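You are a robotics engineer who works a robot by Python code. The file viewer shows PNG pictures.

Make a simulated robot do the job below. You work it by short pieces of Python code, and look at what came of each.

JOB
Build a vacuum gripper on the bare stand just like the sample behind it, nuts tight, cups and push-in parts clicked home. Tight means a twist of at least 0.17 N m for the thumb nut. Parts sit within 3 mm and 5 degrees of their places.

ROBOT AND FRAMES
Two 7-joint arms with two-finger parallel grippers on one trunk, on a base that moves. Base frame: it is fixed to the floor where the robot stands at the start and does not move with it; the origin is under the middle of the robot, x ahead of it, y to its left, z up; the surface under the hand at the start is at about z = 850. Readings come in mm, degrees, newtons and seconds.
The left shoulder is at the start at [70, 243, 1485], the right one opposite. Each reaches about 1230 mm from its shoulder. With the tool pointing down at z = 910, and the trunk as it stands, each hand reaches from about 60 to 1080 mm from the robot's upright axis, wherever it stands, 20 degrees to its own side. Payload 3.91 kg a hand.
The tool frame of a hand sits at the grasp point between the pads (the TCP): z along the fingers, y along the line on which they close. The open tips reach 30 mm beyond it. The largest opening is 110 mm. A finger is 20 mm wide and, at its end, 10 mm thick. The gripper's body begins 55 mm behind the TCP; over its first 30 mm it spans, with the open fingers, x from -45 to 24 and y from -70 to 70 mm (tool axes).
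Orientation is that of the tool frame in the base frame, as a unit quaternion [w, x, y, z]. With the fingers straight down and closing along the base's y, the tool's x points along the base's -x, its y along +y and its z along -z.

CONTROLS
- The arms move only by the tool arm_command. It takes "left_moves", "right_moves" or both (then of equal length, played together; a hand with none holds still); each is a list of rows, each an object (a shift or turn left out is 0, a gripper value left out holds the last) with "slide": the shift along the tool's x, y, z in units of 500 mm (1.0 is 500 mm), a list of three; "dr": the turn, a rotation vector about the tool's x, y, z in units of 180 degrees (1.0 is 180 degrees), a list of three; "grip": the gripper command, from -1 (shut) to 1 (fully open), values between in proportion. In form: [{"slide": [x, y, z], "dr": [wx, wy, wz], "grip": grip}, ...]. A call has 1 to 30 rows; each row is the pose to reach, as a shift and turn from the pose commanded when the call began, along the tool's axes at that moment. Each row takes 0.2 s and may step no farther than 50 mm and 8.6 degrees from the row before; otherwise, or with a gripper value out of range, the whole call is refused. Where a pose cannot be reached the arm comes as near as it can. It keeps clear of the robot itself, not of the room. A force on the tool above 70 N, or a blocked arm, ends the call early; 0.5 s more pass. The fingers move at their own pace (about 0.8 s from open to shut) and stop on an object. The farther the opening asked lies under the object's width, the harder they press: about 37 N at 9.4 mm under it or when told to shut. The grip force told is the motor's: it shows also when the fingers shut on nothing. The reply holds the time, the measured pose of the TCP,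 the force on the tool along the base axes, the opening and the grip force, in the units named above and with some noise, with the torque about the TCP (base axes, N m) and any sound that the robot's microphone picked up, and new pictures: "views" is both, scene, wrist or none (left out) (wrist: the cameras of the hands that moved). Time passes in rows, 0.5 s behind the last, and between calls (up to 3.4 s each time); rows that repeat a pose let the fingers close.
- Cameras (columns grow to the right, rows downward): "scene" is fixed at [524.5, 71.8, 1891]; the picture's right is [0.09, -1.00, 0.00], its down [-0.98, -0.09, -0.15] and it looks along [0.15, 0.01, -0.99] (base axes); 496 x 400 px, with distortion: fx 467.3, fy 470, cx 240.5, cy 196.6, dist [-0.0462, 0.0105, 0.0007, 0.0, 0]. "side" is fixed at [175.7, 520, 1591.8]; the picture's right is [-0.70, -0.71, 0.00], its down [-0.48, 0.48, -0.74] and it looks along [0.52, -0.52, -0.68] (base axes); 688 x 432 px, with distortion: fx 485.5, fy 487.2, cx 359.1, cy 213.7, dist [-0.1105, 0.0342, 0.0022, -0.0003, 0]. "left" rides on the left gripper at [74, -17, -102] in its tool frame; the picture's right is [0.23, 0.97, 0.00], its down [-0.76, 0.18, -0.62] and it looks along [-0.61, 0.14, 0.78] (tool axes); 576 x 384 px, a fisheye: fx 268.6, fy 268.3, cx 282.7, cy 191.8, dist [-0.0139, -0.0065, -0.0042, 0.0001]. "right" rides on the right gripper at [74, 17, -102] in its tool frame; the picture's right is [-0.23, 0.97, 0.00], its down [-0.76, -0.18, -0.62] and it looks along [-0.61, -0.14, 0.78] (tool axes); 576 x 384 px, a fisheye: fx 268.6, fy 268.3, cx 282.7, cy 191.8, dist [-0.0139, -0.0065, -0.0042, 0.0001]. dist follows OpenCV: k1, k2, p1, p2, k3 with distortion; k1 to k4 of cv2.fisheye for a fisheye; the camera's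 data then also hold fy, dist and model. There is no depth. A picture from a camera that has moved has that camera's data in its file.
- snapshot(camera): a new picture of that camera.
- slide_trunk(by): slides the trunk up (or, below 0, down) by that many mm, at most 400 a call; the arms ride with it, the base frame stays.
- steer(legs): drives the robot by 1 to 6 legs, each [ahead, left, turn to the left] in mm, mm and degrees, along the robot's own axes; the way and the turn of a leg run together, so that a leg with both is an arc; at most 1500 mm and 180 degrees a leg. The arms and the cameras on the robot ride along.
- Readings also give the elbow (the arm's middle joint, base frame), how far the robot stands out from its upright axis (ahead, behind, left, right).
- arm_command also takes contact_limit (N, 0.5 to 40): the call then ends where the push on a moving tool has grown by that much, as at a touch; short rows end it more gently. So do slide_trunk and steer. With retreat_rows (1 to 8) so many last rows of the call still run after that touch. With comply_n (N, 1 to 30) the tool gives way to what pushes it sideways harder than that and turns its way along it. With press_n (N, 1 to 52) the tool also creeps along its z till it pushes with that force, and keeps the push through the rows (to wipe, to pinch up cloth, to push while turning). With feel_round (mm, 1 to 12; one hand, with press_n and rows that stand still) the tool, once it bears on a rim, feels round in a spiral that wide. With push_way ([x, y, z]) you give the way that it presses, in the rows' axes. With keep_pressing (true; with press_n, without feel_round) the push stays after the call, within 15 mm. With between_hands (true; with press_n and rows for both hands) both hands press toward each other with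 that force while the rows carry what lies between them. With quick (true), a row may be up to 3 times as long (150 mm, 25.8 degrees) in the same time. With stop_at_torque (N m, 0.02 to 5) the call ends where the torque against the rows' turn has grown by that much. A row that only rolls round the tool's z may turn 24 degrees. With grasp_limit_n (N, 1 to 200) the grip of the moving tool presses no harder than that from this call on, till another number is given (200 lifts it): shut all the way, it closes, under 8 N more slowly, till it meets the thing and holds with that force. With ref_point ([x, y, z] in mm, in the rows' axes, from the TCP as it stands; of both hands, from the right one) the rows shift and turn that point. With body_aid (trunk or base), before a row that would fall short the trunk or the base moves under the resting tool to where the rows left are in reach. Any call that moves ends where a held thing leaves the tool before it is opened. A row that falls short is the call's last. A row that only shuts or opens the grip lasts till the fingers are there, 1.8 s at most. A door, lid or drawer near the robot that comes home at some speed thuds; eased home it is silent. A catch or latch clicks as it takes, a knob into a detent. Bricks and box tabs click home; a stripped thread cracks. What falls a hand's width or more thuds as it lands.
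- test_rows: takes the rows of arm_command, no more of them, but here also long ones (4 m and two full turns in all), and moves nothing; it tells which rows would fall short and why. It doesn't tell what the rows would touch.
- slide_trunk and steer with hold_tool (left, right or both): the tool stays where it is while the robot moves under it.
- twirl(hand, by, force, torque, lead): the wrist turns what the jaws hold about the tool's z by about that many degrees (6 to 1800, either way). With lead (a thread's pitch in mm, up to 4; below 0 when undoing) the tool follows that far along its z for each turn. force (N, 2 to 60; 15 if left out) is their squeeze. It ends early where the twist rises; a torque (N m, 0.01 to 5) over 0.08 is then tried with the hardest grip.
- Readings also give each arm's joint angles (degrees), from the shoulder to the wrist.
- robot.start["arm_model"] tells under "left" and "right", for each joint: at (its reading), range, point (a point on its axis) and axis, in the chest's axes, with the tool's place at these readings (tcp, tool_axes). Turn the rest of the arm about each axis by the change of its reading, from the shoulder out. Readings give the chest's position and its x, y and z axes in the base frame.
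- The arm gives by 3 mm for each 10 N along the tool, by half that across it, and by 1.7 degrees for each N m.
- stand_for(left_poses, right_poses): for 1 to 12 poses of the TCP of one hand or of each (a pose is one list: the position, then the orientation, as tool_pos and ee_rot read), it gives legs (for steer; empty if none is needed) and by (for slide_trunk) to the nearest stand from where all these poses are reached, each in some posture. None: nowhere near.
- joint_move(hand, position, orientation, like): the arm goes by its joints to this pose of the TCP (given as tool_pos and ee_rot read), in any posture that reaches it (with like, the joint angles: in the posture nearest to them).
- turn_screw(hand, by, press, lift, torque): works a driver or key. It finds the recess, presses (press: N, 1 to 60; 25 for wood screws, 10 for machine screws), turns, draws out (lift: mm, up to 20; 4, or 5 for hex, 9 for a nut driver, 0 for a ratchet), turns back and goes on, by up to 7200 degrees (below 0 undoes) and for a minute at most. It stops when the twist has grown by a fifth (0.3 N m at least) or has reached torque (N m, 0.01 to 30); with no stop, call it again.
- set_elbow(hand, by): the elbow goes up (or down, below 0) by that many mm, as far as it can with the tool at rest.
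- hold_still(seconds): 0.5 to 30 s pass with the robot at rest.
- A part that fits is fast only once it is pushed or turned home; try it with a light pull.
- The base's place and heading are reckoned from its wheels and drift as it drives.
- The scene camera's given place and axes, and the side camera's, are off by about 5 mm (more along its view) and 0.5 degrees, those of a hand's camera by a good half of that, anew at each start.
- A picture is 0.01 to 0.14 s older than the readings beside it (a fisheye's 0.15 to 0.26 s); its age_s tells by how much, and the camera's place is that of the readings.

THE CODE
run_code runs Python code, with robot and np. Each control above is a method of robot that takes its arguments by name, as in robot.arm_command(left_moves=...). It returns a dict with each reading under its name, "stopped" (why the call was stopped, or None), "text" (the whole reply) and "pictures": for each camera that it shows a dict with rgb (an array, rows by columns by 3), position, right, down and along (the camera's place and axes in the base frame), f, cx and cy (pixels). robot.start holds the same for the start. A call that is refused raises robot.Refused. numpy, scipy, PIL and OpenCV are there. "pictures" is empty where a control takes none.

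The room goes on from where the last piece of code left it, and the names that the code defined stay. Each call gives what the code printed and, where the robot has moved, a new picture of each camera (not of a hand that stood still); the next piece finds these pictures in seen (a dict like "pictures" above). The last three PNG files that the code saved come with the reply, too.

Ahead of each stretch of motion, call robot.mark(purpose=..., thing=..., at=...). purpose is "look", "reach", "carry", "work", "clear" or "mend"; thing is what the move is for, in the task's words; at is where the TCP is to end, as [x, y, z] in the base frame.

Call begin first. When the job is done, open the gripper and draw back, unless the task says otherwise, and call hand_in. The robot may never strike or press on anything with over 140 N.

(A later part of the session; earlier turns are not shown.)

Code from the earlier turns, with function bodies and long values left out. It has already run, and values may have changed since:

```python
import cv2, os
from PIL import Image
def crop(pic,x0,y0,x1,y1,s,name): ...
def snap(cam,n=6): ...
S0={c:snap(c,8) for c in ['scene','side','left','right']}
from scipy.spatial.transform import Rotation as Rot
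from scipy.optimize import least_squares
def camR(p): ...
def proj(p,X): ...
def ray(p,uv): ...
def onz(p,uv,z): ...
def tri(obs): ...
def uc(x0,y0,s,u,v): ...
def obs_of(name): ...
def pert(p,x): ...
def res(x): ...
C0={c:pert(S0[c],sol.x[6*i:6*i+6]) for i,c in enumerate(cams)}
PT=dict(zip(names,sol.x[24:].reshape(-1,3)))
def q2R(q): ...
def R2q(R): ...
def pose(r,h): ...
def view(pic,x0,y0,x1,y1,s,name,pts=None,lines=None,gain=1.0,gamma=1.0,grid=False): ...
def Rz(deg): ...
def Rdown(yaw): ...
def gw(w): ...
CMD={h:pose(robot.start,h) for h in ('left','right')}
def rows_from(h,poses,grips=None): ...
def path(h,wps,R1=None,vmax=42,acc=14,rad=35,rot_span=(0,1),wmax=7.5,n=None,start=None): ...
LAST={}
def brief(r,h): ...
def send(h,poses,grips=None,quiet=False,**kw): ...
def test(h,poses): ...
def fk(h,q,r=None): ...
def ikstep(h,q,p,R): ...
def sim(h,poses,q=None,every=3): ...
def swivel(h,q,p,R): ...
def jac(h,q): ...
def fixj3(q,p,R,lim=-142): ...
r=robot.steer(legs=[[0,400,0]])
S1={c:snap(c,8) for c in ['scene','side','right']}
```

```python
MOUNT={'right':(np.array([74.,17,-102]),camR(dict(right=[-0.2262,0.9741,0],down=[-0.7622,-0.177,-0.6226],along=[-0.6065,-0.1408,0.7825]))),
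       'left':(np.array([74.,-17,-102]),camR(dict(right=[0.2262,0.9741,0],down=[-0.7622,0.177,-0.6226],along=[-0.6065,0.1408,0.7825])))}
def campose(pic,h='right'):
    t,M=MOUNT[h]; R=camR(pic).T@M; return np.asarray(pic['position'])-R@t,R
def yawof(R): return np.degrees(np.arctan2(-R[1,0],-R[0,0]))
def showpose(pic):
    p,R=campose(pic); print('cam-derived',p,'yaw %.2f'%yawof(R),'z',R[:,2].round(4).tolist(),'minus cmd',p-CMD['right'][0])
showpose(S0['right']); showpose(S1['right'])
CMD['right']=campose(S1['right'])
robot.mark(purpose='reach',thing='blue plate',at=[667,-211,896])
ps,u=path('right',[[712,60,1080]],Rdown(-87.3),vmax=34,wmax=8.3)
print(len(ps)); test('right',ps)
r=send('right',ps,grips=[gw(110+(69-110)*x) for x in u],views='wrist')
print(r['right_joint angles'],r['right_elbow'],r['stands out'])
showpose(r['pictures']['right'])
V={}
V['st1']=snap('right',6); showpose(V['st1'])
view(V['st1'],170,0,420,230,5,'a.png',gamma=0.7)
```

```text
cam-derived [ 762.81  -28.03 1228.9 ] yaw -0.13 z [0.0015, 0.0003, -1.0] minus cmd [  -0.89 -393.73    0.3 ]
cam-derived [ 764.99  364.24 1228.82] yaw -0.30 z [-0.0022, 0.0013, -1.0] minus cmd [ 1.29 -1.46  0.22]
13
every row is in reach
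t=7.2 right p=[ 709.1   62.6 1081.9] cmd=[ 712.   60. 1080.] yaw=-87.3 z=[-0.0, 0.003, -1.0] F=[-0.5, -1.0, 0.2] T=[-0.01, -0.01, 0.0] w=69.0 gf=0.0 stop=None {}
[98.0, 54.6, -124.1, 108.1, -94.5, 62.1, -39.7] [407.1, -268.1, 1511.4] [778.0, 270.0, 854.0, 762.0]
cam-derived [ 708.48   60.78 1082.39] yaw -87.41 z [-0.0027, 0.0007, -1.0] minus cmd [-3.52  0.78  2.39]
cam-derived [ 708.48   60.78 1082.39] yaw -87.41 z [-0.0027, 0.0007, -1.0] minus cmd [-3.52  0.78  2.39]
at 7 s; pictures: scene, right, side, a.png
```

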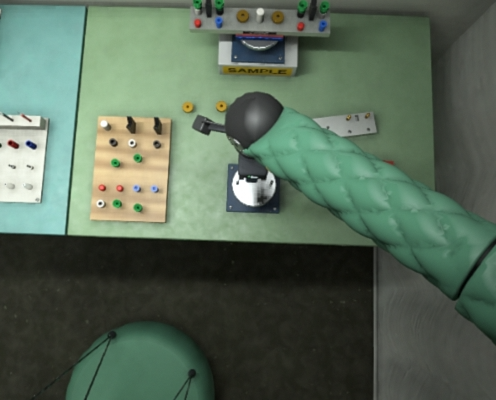

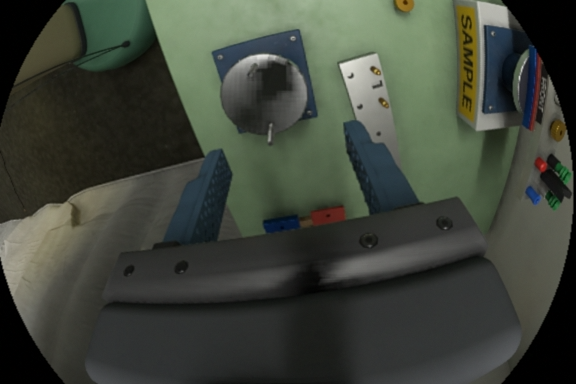

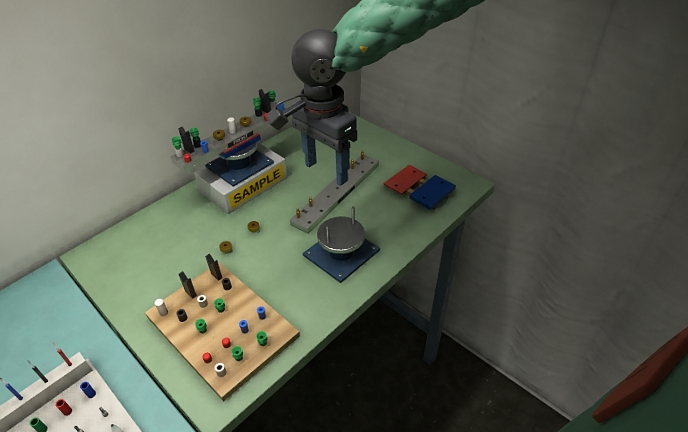

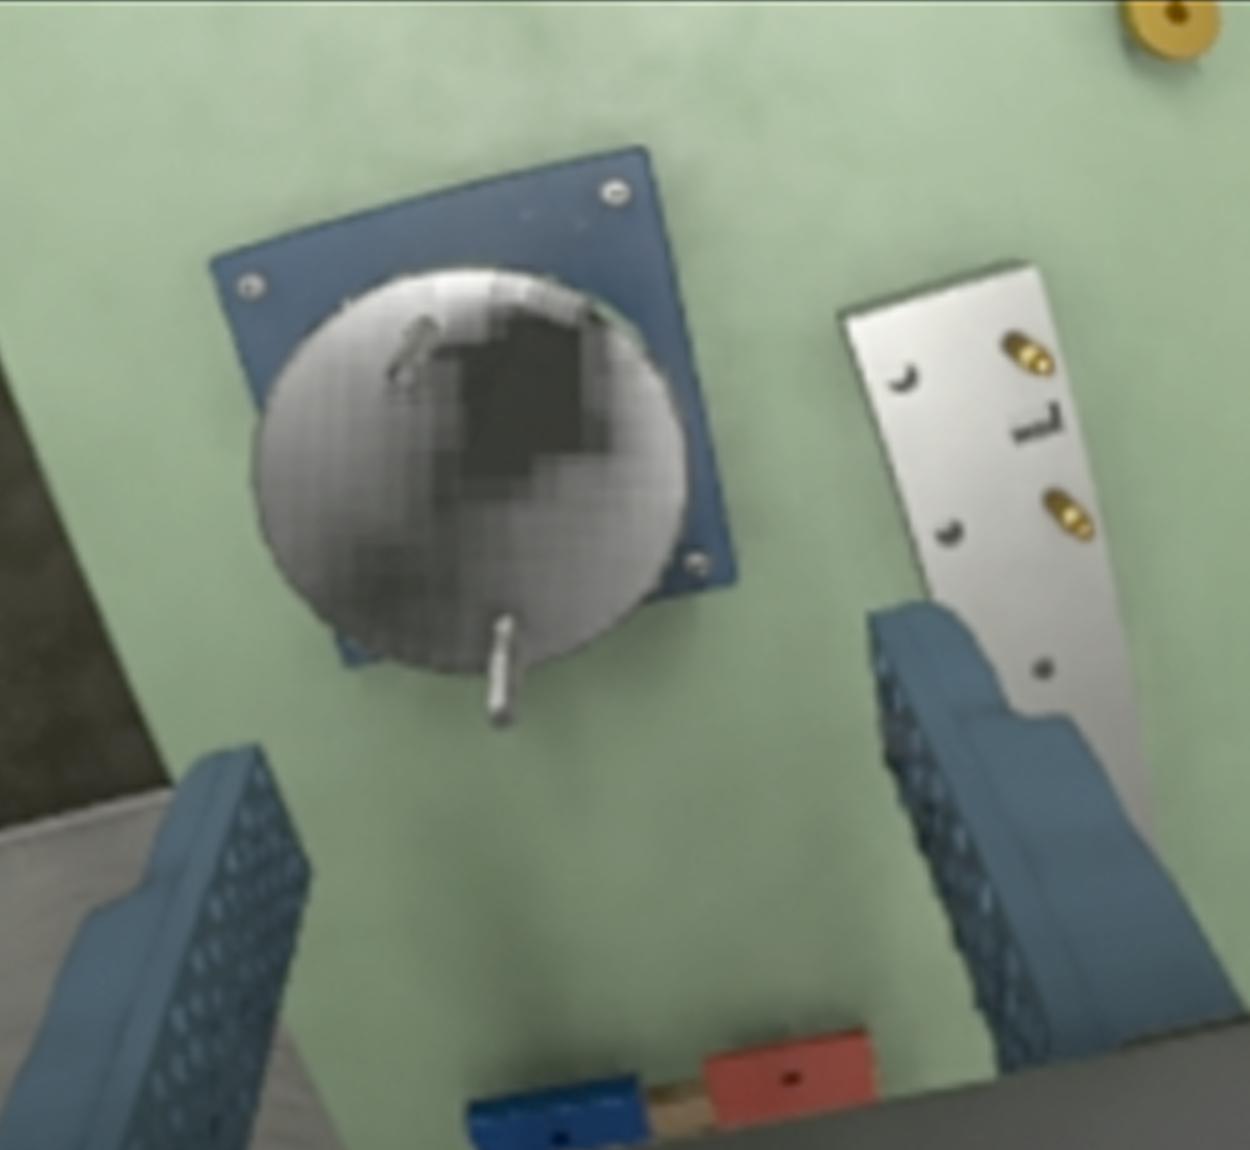

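```python
def pnp(pic,X,uv,sp=5,sa=0.5,spx=0.3,verbose=True):
    X=np.array(X,float); uv=np.array(uv,float)
    f=lambda x: np.r_[((proj(pert(pic,x),X)-uv)/spx).ravel(),x[:3]/sp,x[3:]/sa]
    s=least_squares(f,np.zeros(6),loss='soft_l1'); q=pert(pic,s.x)
    if verbose: print('pose change',s.x,'res',(proj(q,X)-uv).round(1).tolist())
    return q
o=dict(scFL=(250,287),scBL=(615,192),bF1=(903,377),bF2=(949,531),bHL=(1043,668),redL=(791,1078),blueL=(561,1137))
q=pnp(V['st1'],[PT[k] for k in o],[uc(170,0,5,*v) for v in o.values()])
print(onz(q,uc(170,0,5,499,712),954),onz(q,uc(170,0,5,399,378),954),onz(q,uc(170,0,5,696,563),859.3))
TOOLCAM=dict(V['st1']); TOOLCAM['position']=MOUNT['right'][0]; TOOLCAM['right'],TOOLCAM['down'],TOOLCAM['along']=MOUNT['right'][1]
def tc(pic,base=None):
    q=dict(base or TOOLCAM); q['rgb']=pic['rgb']; return q
def finger_lines(w):
    L=[]
    for sg in (1,-1): L.append(np.array([[10,sg*w/2,z] for z in np.linspace(-30,30,7)]+[[-10,sg*w/2,z] for z in np.linspace(30,-30,7)]))
    return L
a=view(tc(V['st1']),190,135,260,215,9,None,lines=finger_lines(69),gamma=0.5)
b=view(tc(V['st1']),325,110,395,190,9,None,lines=finger_lines(69),gamma=0.5)
Image.fromarray(np.hstack([a,b])).save('a.png')
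a=view(tc(S1['right']),155,145,225,225,9,None,lines=finger_lines(110),gamma=0.5)
b=view(tc(S1['right']),360,105,430,185,9,None,lines=finger_lines(110),gamma=0.5)
Image.fromarray(np.hstack([a,b])).save('b.png')
view(V['st1'],440,0,576,230,6,'c.png',gamma=0.6)
```

```text
pose change [ 1.87  8.85  0.27 -0.37 -0.35  0.02] res [[0.2, -0.2], [-0.3, -0.2], [0.1, -0.0], [-0.1, 0.1], [-0.3, 0.2], [0.1, -0.0], [0.2, 0.1]]
[690.16  25.06 954.  ] [686.81  94.04 954.  ] [735.24  10.33 859.3 ]
at 7 s; pictures: a.png, b.png, c.png
```

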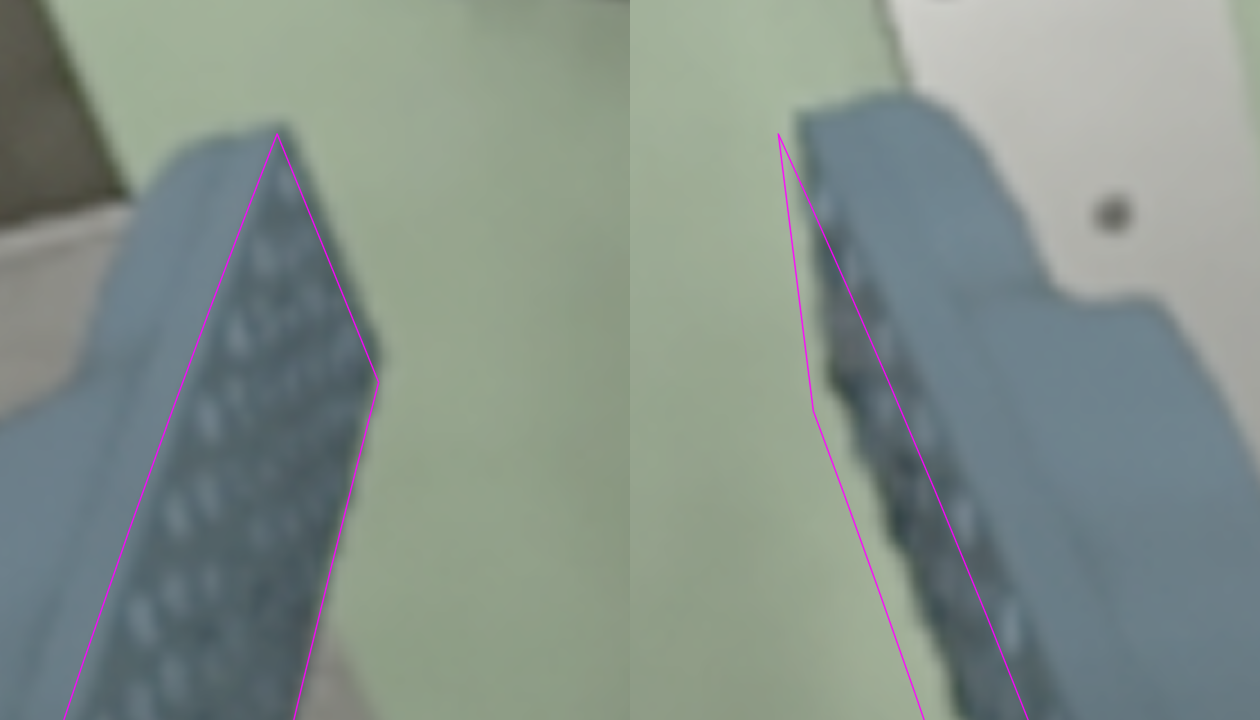

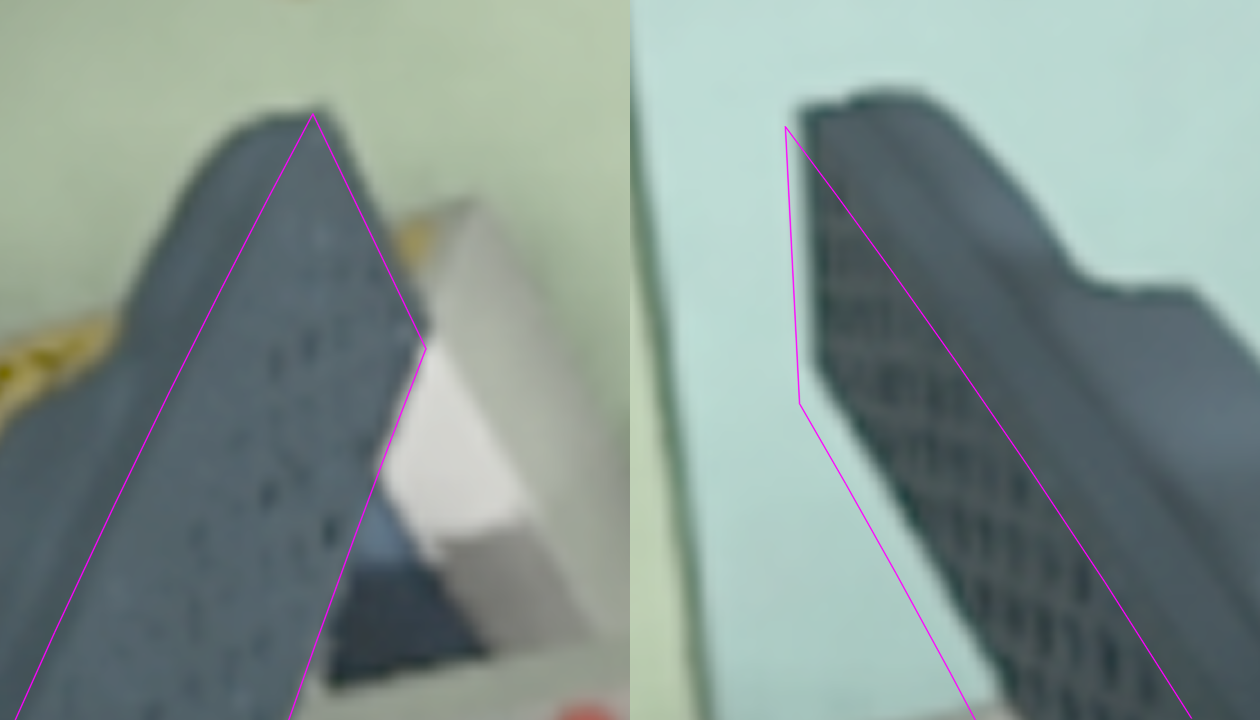

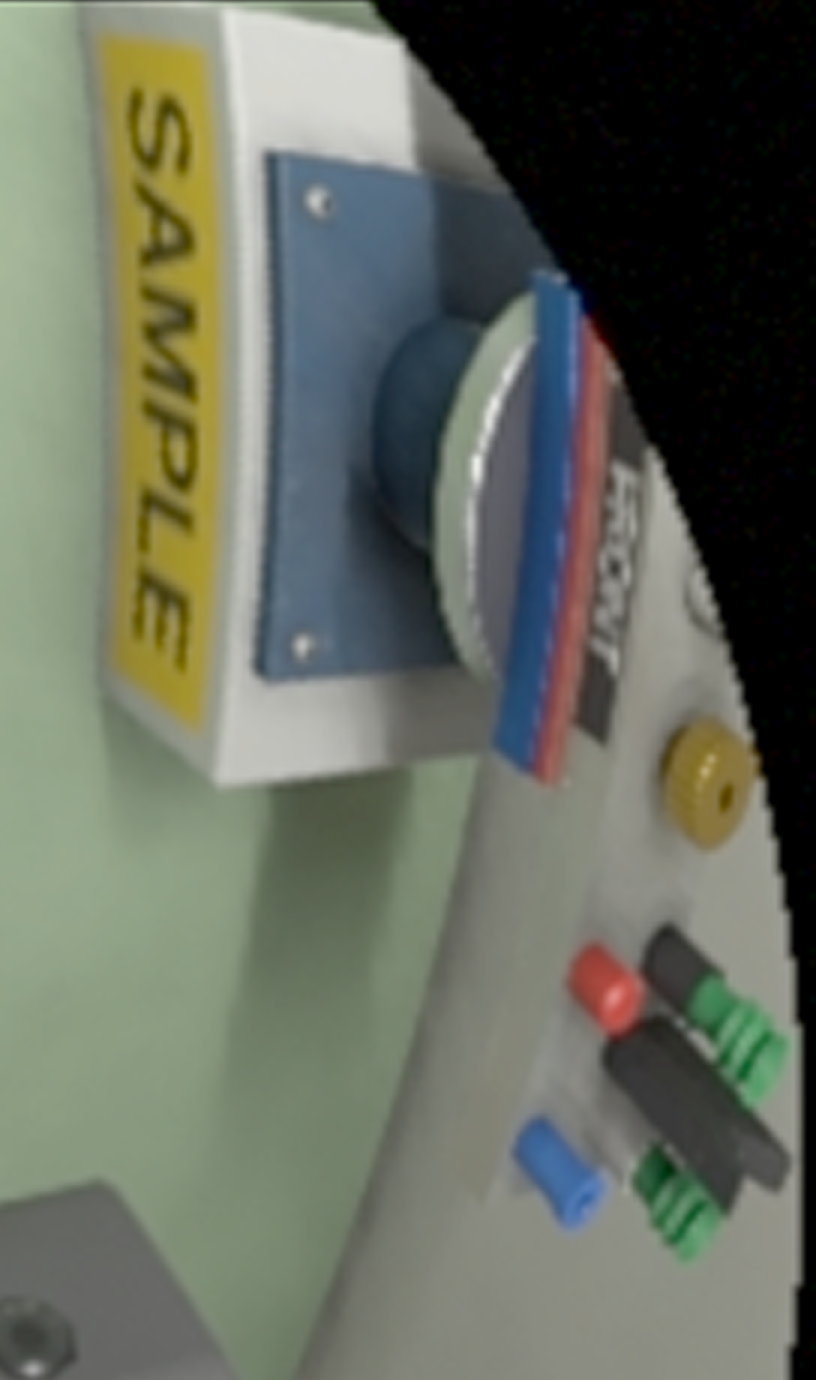

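```python
FO=[(69,-1,1,uc(190,135,9,287,122)),(69,-1,-1,uc(190,135,9,383,352)),(69,1,1,uc(325,110,9,167,112)),(69,1,-1,uc(325,110,9,199,380)),
    (110,-1,1,uc(155,145,9,326,104)),(110,-1,-1,uc(155,145,9,430,325)),(110,1,1,uc(360,105,9,170,104)),(110,1,-1,uc(360,105,9,185,366))]
def f(x):
    X=[[sx*x[6],sy*(w/2+x[7]),30] for w,sy,sx,uv in FO]
    return np.r_[((proj(pert(TOOLCAM,x),X)-np.array([o[3] for o in FO]))/0.3).ravel(),x[:3]/2,x[3:6]/0.25,(x[6]-10)/0.7,x[7]/0.4]
s=least_squares(f,np.r_[np.zeros(6),10,0]); print(s.x,(s.fun[:16]*0.3).round(1)); print(np.sqrt(np.diag(np.linalg.inv(s.jac.T@s.jac))))
TC=pert(TOOLCAM,s.x)
def toolpose(cam):
    R=camR(cam).T@camR(TC); return np.asarray(cam['position'])-R@TC['position'],R
def camat(p,R,pic=None):
    q=dict(TC); q['position']=np.asarray(p,float)+R@TC['position']; q['right'],q['down'],q['along']=camR(TC)@R.T
    if pic is not None: q['rgb']=pic['rgb']
    return q
p,R=toolpose(q); print(p,yawof(R),R[:,2]*57.3)
```

```text
[-1.11 -0.89 -0.72 -0.07 -0.04  0.3   9.42  0.29] [ 0.1 -0.2  0.1  0.4 -0.2  0.2  0.  -0.5 -0.3 -0.2  0.1 -0.1  0.1  0.2  0.   0.2]
[0.65 0.61 0.71 0.19 0.23 0.12 0.09 0.22]
[ 712.08   70.11 1082.3 ] -87.09942423803037 [  0.12  -0.29 -57.3 ]
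at 7 s; pictures: none, as the robot has not moved
```

```python
CMD['right']=(p,Rdown(-87.1))
robot.mark(purpose='reach',thing='blue plate',at=[667,-211,896])
ps,u=path('right',[[667.3,-211,975],[667.3,-211,928]],Rdown(-87.0),vmax=40,rad=60)
r=send('right',ps)
print(r['right_joint angles'],r['right_elbow'],r['stands out'])
def shot(name,n=6):
    pic=snap('right',n); q=camat(*CMD['right'],pic); q['rep']=campose(pic); q['cmd']=CMD['right']; V[name]=q; return q
q=shot('bl1')
view(q,130,0,430,250,4.5,'a.png',gamma=0.7,pts=[PT[k] for k in ('blueL','blueR','redL','redR')])
```

```text
t=10.5 right p=[ 665.3 -220.   928.8] cmd=[ 667.3 -211.   928. ] yaw=-87.3 z=[-0.002, 0.004, -1.0] F=[-0.1, -0.1, -0.4] T=[0.01, 0.02, 0.02] w=69.0 gf=0.0 stop=None {}
[81.3, 69.1, -120.3, 90.1, -94.0, 51.4, -69.7] [284.3, -337.3, 1435.8] [736.0, 270.0, 852.0, 821.0]
at 11 s; pictures: scene, right, side, a.png
```

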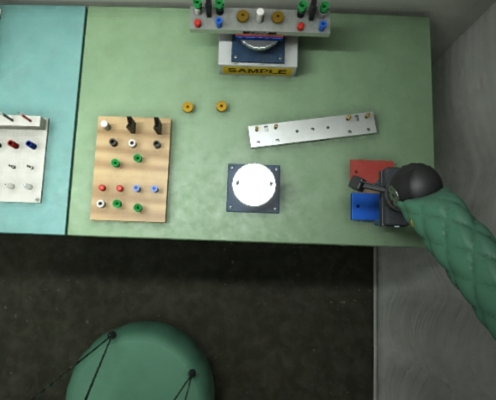

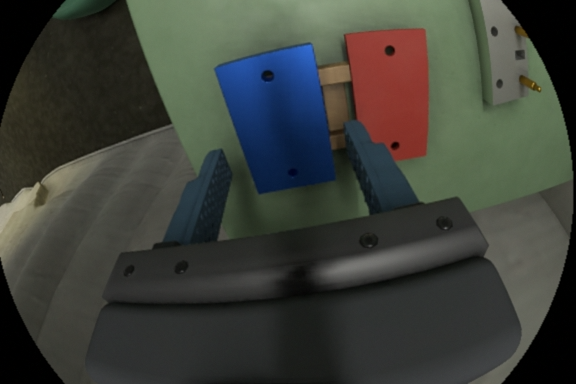

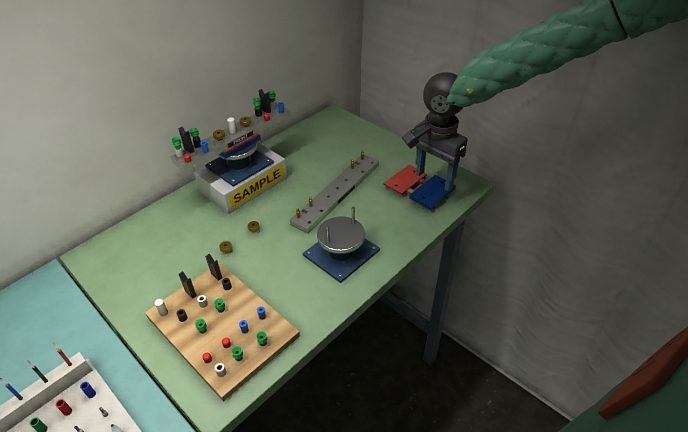

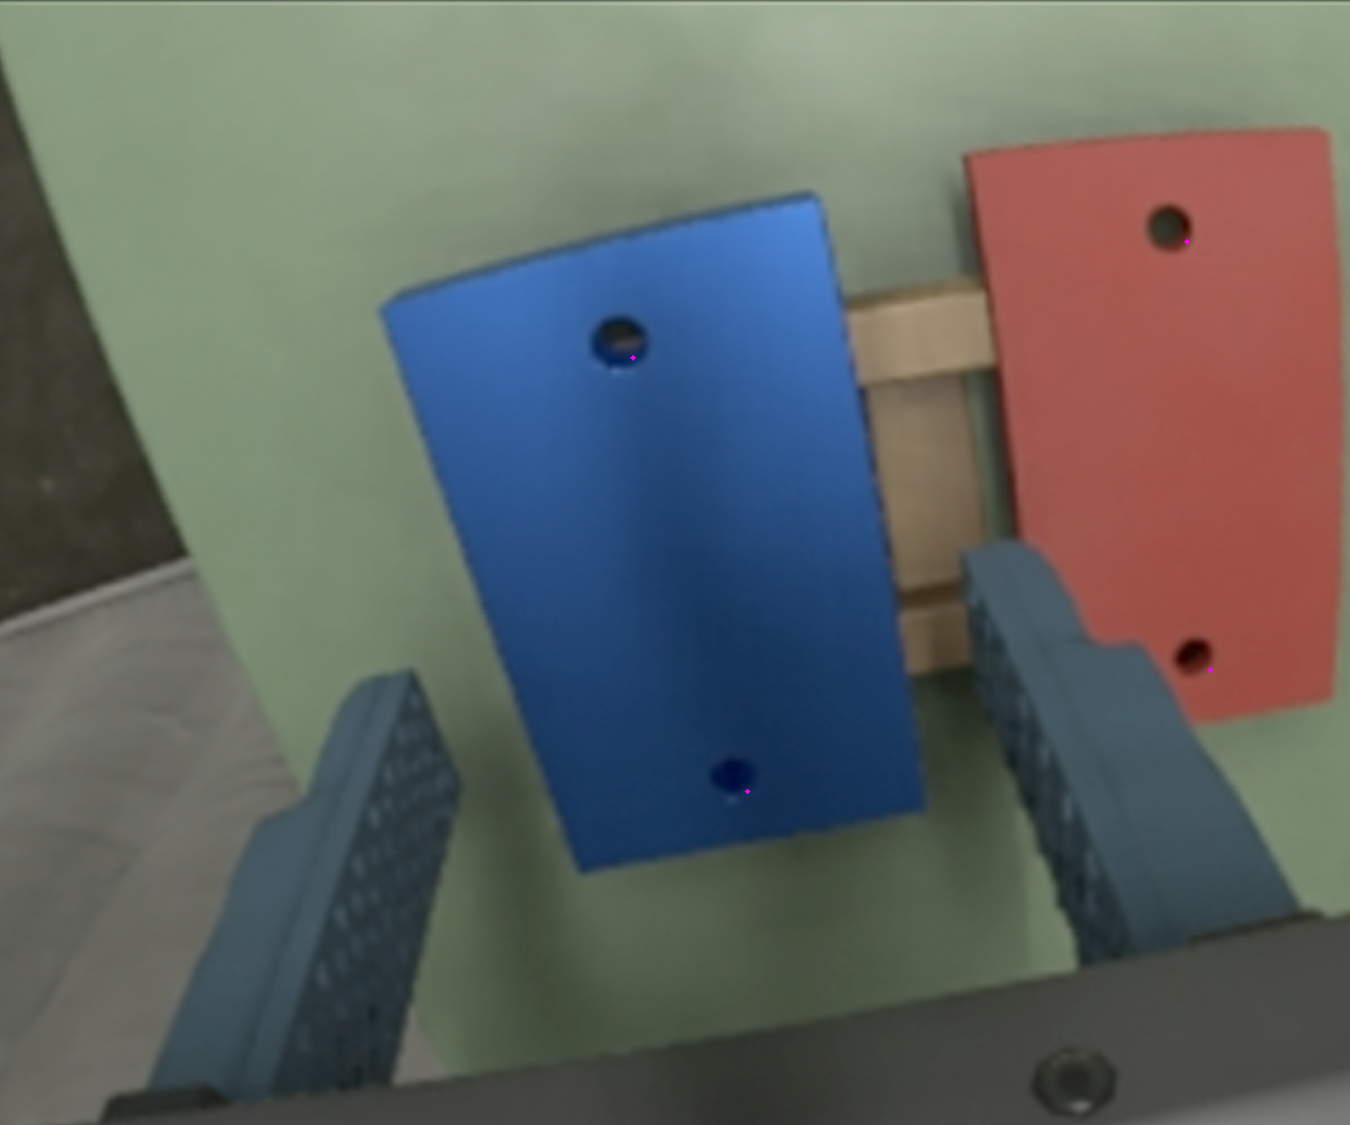

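```python
from scipy.ndimage import map_coordinates, gaussian_filter1d
def hand_mask(w,extra=None):
    m=np.zeros((384,576),np.uint8)
    cv2.fillPoly(m,[np.array([[100,246],[150,240],[300,222],[455,193],[490,200],[540,384],[60,384]],np.int32)],1)
    for sg in (1,-1):
        for (z0,z1,t,hw) in ((0,31,11,11),(-60,1,19,12)):
            B=np.array([[x,sg*(w/2+y),z] for x in (-hw,hw) for y in (-0.5,t) for z in np.linspace(z0,z1,4)])
            cv2.fillConvexPoly(m,cv2.convexHull(proj(TC,B).round().astype(np.int32)),1)
    if extra is not None:
        for B in extra: cv2.fillConvexPoly(m,cv2.convexHull(proj(TC,B).round().astype(np.int32)),1)
    m=cv2.dilate(m,np.ones((5,5),np.uint8))
    yy,xx=np.mgrid[:384,:576]; m[np.hypot(xx-288,yy-192)>280]=1
    m[:3]=1; return m
def circ(c,r,n=24,a0=0,a1=360):
    a=np.radians(np.linspace(a0,a1,n,endpoint=(a1-a0)<360)); return np.asarray(c,float)+r*np.stack([np.cos(a),np.sin(a),0*a],1)
def seg(a,b,n=14,trim=0.06):
    t=np.linspace(trim,1-trim,n)[:,None]; return np.asarray(a,float)*(1-t)+np.asarray(b,float)*t
def measure(cam,curves,rng,thr=4):
    img=cam['rgb'].astype(float); U=[];N=[]
    for c in curves:
        uv=proj(cam,c); t=np.gradient(uv,axis=0,edge_order=2 if len(uv)>2 else 1); t/=np.linalg.norm(t,axis=1)[:,None]+1e-9
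        U.append(uv); N.append(np.stack([t[:,1],-t[:,0]],1))
    U=np.vstack(U); N=np.vstack(N); T=np.stack([-N[:,1],N[:,0]],1)
    s=np.arange(-rng-1.5,rng+1.51,0.25); prof=0
    for o in (-0.6,0,0.6):
        xy=U[:,None]+N[:,None]*s[None,:,None]+T[:,None]*o
        prof=prof+np.stack([map_coordinates(img[...,k],[xy[...,1],xy[...,0]],order=1,mode='nearest') for k in range(3)],-1)/3
    g=np.linalg.norm(gaussian_filter1d(prof,2.2,axis=1,order=1),axis=2)*4
    pk=np.zeros_like(g,bool); pk[:,1:-1]=(g[:,1:-1]>=g[:,:-2])&(g[:,1:-1]>g[:,2:]); pk&=(np.abs(s)<=rng)[None]
    sc=g*pk*np.exp(-0.5*(s/(rng*0.8))**2)[None]; i=np.clip(sc.argmax(1),1,len(s)-2); k=np.arange(len(U))
    a,b,c=g[k,i-1],g[k,i],g[k,i+1]; d=s[i]+0.25*np.clip(0.5*(a-c)/(a-2*b+c-1e-9),-1,1)
    ok=(sc.max(1)>0)&(b>thr); H,W=img.shape[:2]
    ok&=(U[:,0]>2)&(U[:,0]<W-3)&(U[:,1]>2)&(U[:,1]<H-3)
    if cam.get('mask') is not None: ok&=cam['mask'][np.clip(U[:,1].round().astype(int),0,H-1),np.clip(U[:,0].round().astype(int),0,W-1)]==0
    return U+N*d[:,None],N,ok*np.minimum(1,b/15)
def efit(model,x0,sig,rngs=(4,3,2,1.5,1.2),spx=0.4,verbose=True,extra=None):
    x0=np.array(x0,float); x=x0.copy(); sig=np.array(sig,float)
    for rng in rngs:
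        M=[measure(cam,cv,rng) for cam,cv in model(x)]
        def f(x):
            r=[((proj(cam,np.vstack(cv))-E)*N).sum(1)*w/spx for (cam,cv),(E,N,w) in zip(model(x),M)]
            r=np.concatenate(r); r=np.sign(r)*np.sqrt(2*np.log1p(r*r/2))
            return np.r_[r,(x-x0)/sig,extra(x) if extra else []]
        s=least_squares(f,x,x_scale=np.minimum(sig,1),max_nfev=40); x=s.x
    W=np.concatenate([m[2] for m in M]); e=s.fun[:len(W)][W>0.3]*spx
    sd=np.sqrt(np.diag(np.linalg.inv(s.jac.T@s.jac)))
    if verbose: print('fit',x,'sd',sd,'n',len(e),'/',len(W),'rms %.2f'%np.sqrt(np.mean(e**2)))
    return x
def place(curves,c,yaw): R=Rz(yaw); return [np.asarray(k)@R.T+np.asarray(c) for k in curves]
def rect(a,b,z=0,n=14): 
    P=[(a,b,z),(-a,b,z),(-a,-b,z),(a,-b,z)]; return [seg(P[i],P[(i+1)%4],n) for i in range(4)]
def plate_curves(a=30,b=50,r=3.7,h=35): return rect(a,b)+[circ((0,h,0),r),circ((0,-h,0),r)]
def show(cam,curves,name,s=None,gamma=0.7,pad=15,box=None,gain=1.0):
    uv=proj(cam,np.vstack(curves)); H,W=cam['rgb'].shape[:2]
    if box is None: box=(max(0,int(uv[:,0].min())-pad),max(0,int(uv[:,1].min())-pad),min(W,int(uv[:,0].max())+pad),min(H,int(uv[:,1].max())+pad))
    s=s or max(1,min(12,int(min(1300/(box[2]-box[0]),900/(box[3]-box[1])))))
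    print(name,'box',box,'s',s)
    return view(cam,*box,s,name,lines=curves,gamma=gamma,gain=gain)
q=V['bl1']; q['mask']=hand_mask(69)
m=lambda x:[(q,place(plate_curves(x[4],x[5],x[6]),x[:3],x[3])+place(plate_curves(x[4],x[5],x[6]),x[7:10],x[10]))]
x=efit(m,[665.5,-209,874.5,3,30,50,3.7,744,-203,867.5,3],[3,3,5,2,1,1,1,3,3,5,2])
show(q,m(x)[0][1],'a.png')
```

```text
fit [ 665.8  -207.78  875.6     2.78   28.94   48.44    3.57  746.93 -204.33  856.67    2.7 ] sd [0.05 0.13 0.32 0.08 0.08 0.11 0.04 0.28 0.15 0.68 0.16] n 149 / 208 rms 0.20
a.png box (201, 14, 443, 208) s 4
at 11 s; pictures: a.png
```

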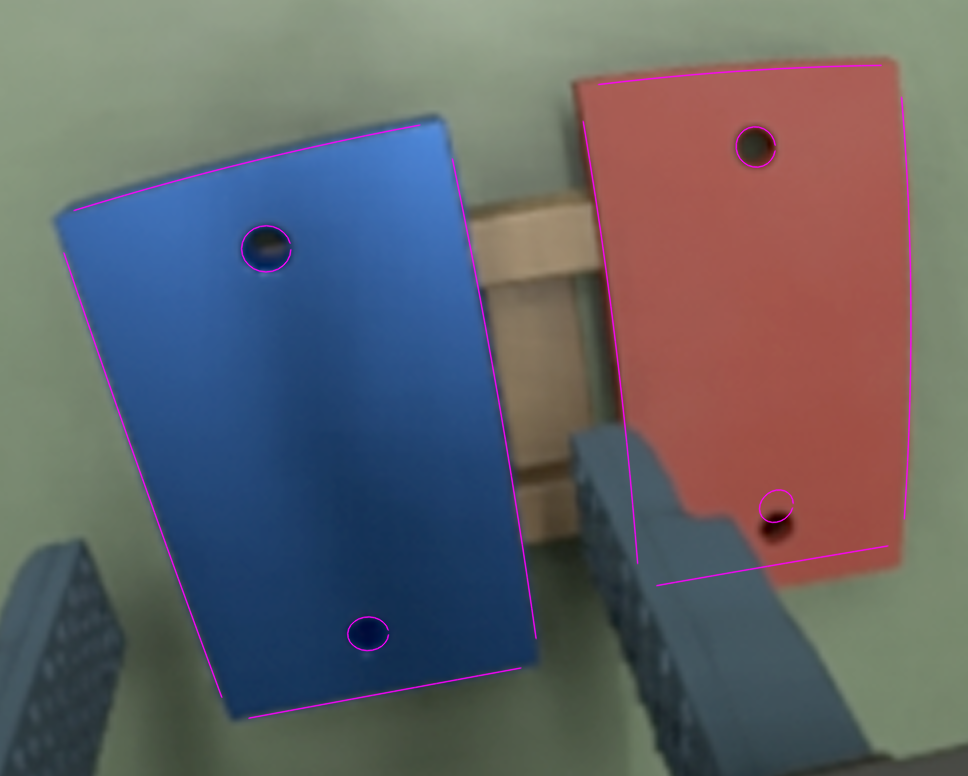

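```python
m=lambda x:[(q,place(plate_curves(x[4],x[5],x[6]),x[:3],x[3]))]
xb=efit(m,[665.8,-207.8,875.6,2.8,29,48.5,3.6],[3,3,5,2,1,1,1])
print(onz(q,uc(130,0,4.5,1169,228),868.5),onz(q,uc(130,0,4.5,1193,656),868.5))
xr=efit(m,[743.2,-202,868.5,3,28,48.5,3.5],[3,3,3,2,1,1,1])
show(q,m(xb)[0][1]+m(xr)[0][1],'a.png')
```

```text
fit [ 665.8  -207.76  875.63    2.78   28.95   48.42    3.53] sd [0.05 0.13 0.32 0.08 0.08 0.11 0.05] n 102 / 104 rms 0.20
[ 740.77 -167.2   868.5 ] [ 744.18 -236.83  868.5 ]
fit [ 743.06 -202.44  866.96    2.74   27.2    48.98    3.42] sd [0.25 0.17 0.64 0.13 0.13 0.14 0.06] n 63 / 104 rms 0.12
a.png box (201, 12, 443, 208) s 4
at 11 s; pictures: a.png
```

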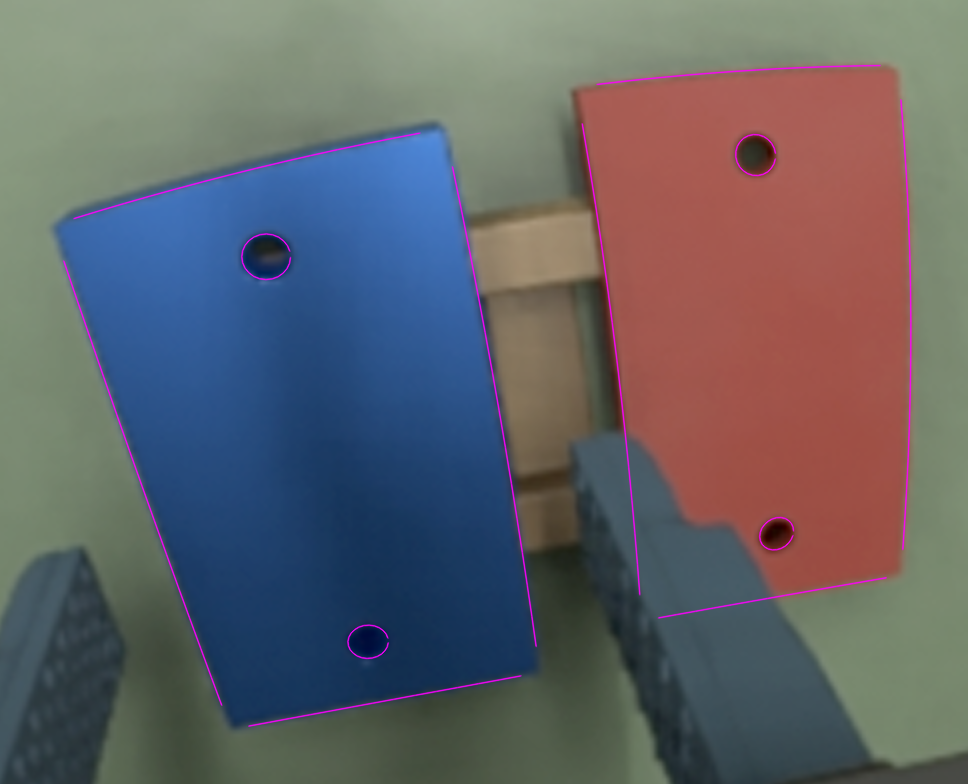

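```python
robot.mark(purpose='reach',thing='blue plate',at=[665.8,-208,897])
tg=np.array([665.8,-208.0,897.0]); Rt=Rdown(-87.2)
ps,u=path('right',[tg+[0,0,15],tg],Rt,vmax=14,acc=7,rad=10)
r=send('right',ps+[ps[-1]],grips=[None]*len(ps)+[-1])
q=shot('bl2'); q['mask']=hand_mask(58)
m=lambda x:[(q,place(plate_curves(*xb[4:7]),x[:3],x[3]))]
x=efit(m,xb[:4],[3,3,3,2])
show(q,m(x)[0][1],'a.png',pad=50)
```

```text
t=12.6 right p=[ 662.7 -216.7  898. ] cmd=[ 665.8 -208.   897. ] yaw=-87.2 z=[-0.001, -0.004, -1.0] F=[-0.1, 0.2, 1.3] T=[-0.03, 0.1, 0.0] w=59.4 gf=37.0 stop=None {}
fit [ 666.   -209.2   873.85    2.61] sd [0.06 0.07 0.17 0.08] n 84 / 104 rms 0.24
a.png box (159, 10, 394, 275) s 3
at 13 s; pictures: scene, right, side, a.png
```

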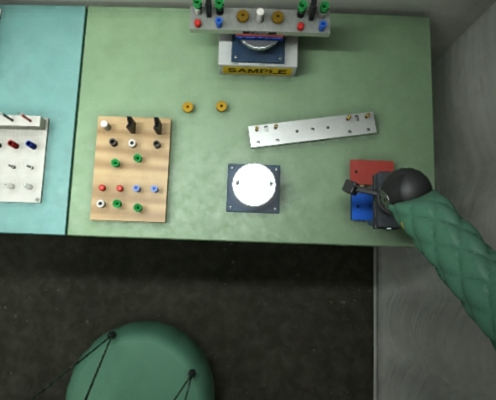

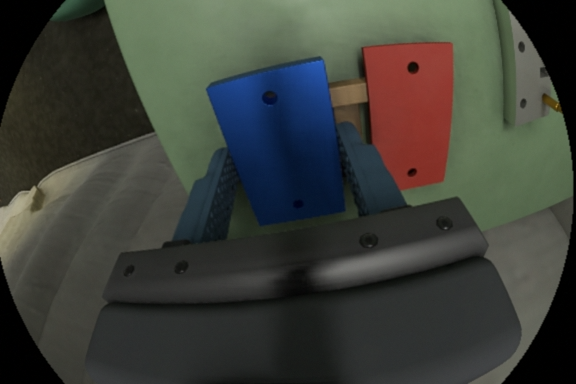

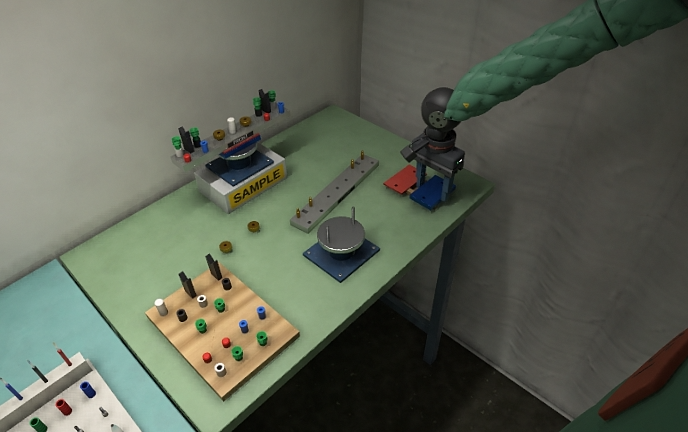

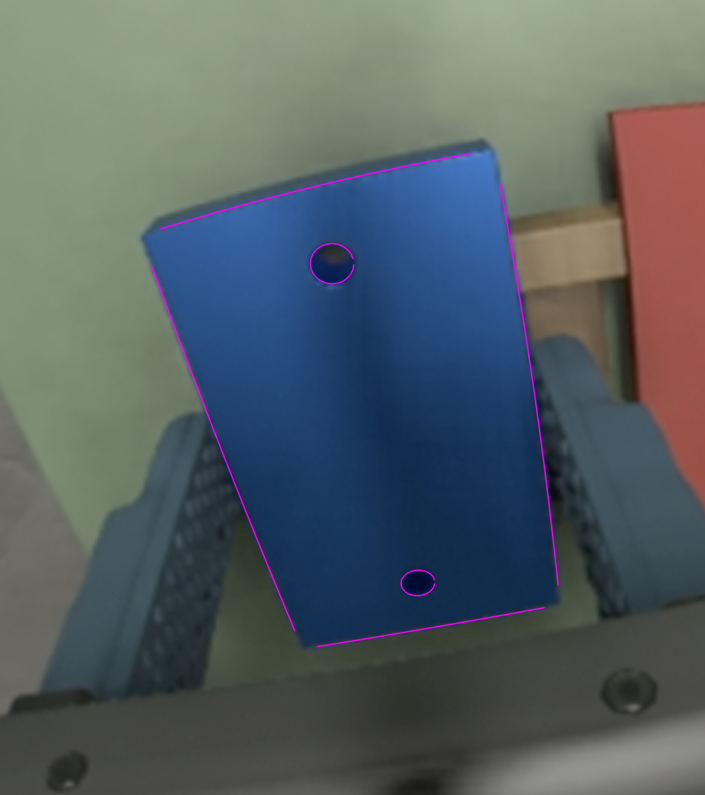

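```python
def to_tool(x,pose_=None):
    p,R=pose_ or CMD['right']; return R.T@(np.asarray(x)-p)
m2=lambda x:[(q,place(plate_curves(*xr[4:7]),x[:3],x[3]))]
x2=efit(m2,xr[:4]+[0,-1,-1,0],[3,3,3,2]); print(xr)
mt=lambda x:[(q,[k@Rot.from_euler('xy',x[4:6],degrees=True).as_matrix().T@Rz(x[3]).T+x[:3] for k in plate_curves(*xb[4:7])])]
x3=efit(mt,np.r_[x,0,0],[3,3,3,2,3,3])
# stand model in the picture taken over it
o=dict(scFL=(250,287),scBL=(615,192),bF1=(903,377),bF2=(949,531),bHL=(1043,668),redL=(791,1078),blueL=(561,1137))
qs=pnp(V['st1'],[PT[k] for k in o],[uc(170,0,5,*v) for v in o.values()],verbose=False); qs['mask']=hand_mask(69)
def stand_curves(rf=45,zf=910,a=55,b=60,zb=858):
    return [circ((0,0,zf),rf,48)]+rect(a,b,zb)
ms=lambda x:[(qs,place(stand_curves(*x[3:8]),[x[0],x[1],0],x[2]))]
xs=efit(ms,[688.5,58,2.7,45,910,53,58,858],[3,3,1,3,3,4,4,1])
L=ms(xs)[0][1]+place([seg((0,s*35.3,910),(0,s*35.3,954),trim=0) for s in (1,-1)],[xs[0],xs[1],0],xs[2])
show(qs,L,'a.png')
```

```text
fit [ 743.81 -204.21  864.98    2.39] sd [0.09 0.07 0.16 0.09] n 85 / 104 rms 0.24
[ 743.06 -202.44  866.96    2.74   27.2    48.98    3.42]
fit [ 666.06 -209.1   874.07    2.54    0.32    0.4 ] sd [0.06 0.11 0.25 0.09 0.23 0.55] n 84 / 104 rms 0.23
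fit [688.62  58.76   2.62  46.27 910.71  54.52  59.36 857.96] sd [0.15 0.29 0.16 0.18 0.97 0.22 0.23 0.96] n 87 / 104 rms 0.32
a.png box (196, 14, 331, 158) s 6
at 13 s; pictures: a.png
```

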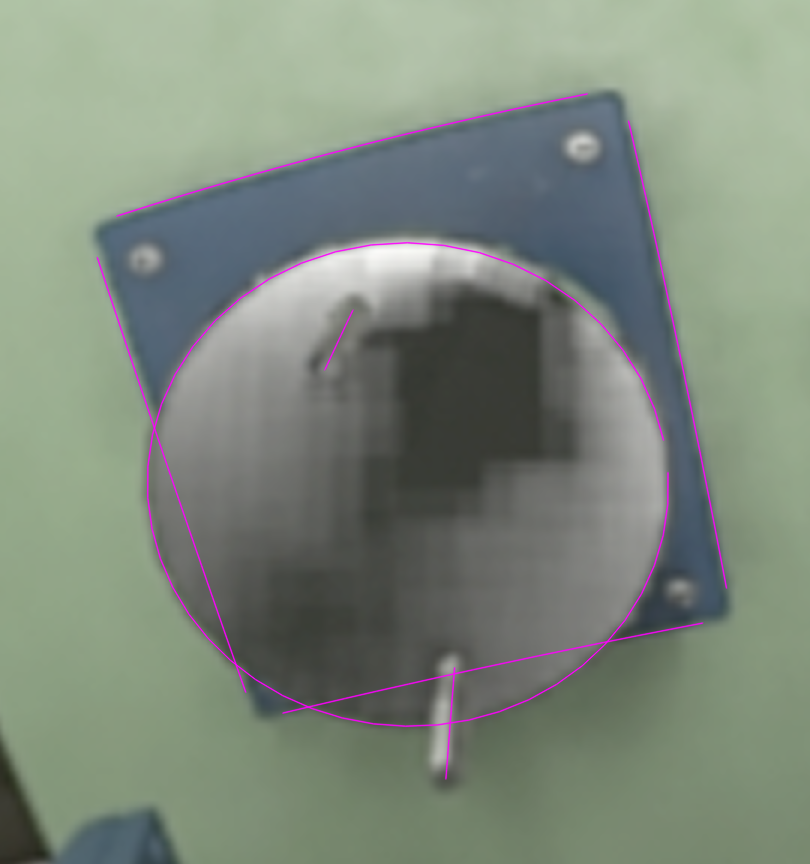

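```python
HELD=to_tool(x[:3]); print(HELD)
robot.mark(purpose='carry',thing='blue plate',at=[688.4,60,943])
ps,u=path('right',[[665.8,-208,960],[680,-80,1008],[688.3,60,998]],Rdown(-87.2),vmax=36,acc=12,rad=55)
r=send('right',ps)
q=shot('bl3')
q['mask']=hand_mask(60)
L=place(stand_curves(*xs[3:8]),[xs[0],xs[1],0],xs[2])
view(q,130,0,480,250,4,'a.png',gamma=0.7,lines=L,pts=[PT[k] for k in ('scFL','scBL','bF1','bF2','bHL','pin1','pin2')])
sd=snap('side',6); view(sd,290,170,400,290,9,'b.png',gamma=0.7)
```

```text
[-1.21  0.14 23.15]
t=16.0 right p=[685.   50.9 997.2] cmd=[688.3  60.  998. ] yaw=-87.2 z=[0.002, -0.004, -1.0] F=[0.1, 0.5, -2.1] T=[-0.01, 0.05, -0.01] w=59.4 gf=37.2 stop=None {}
at 16 s; pictures: scene, right, side, a.png, b.png
```

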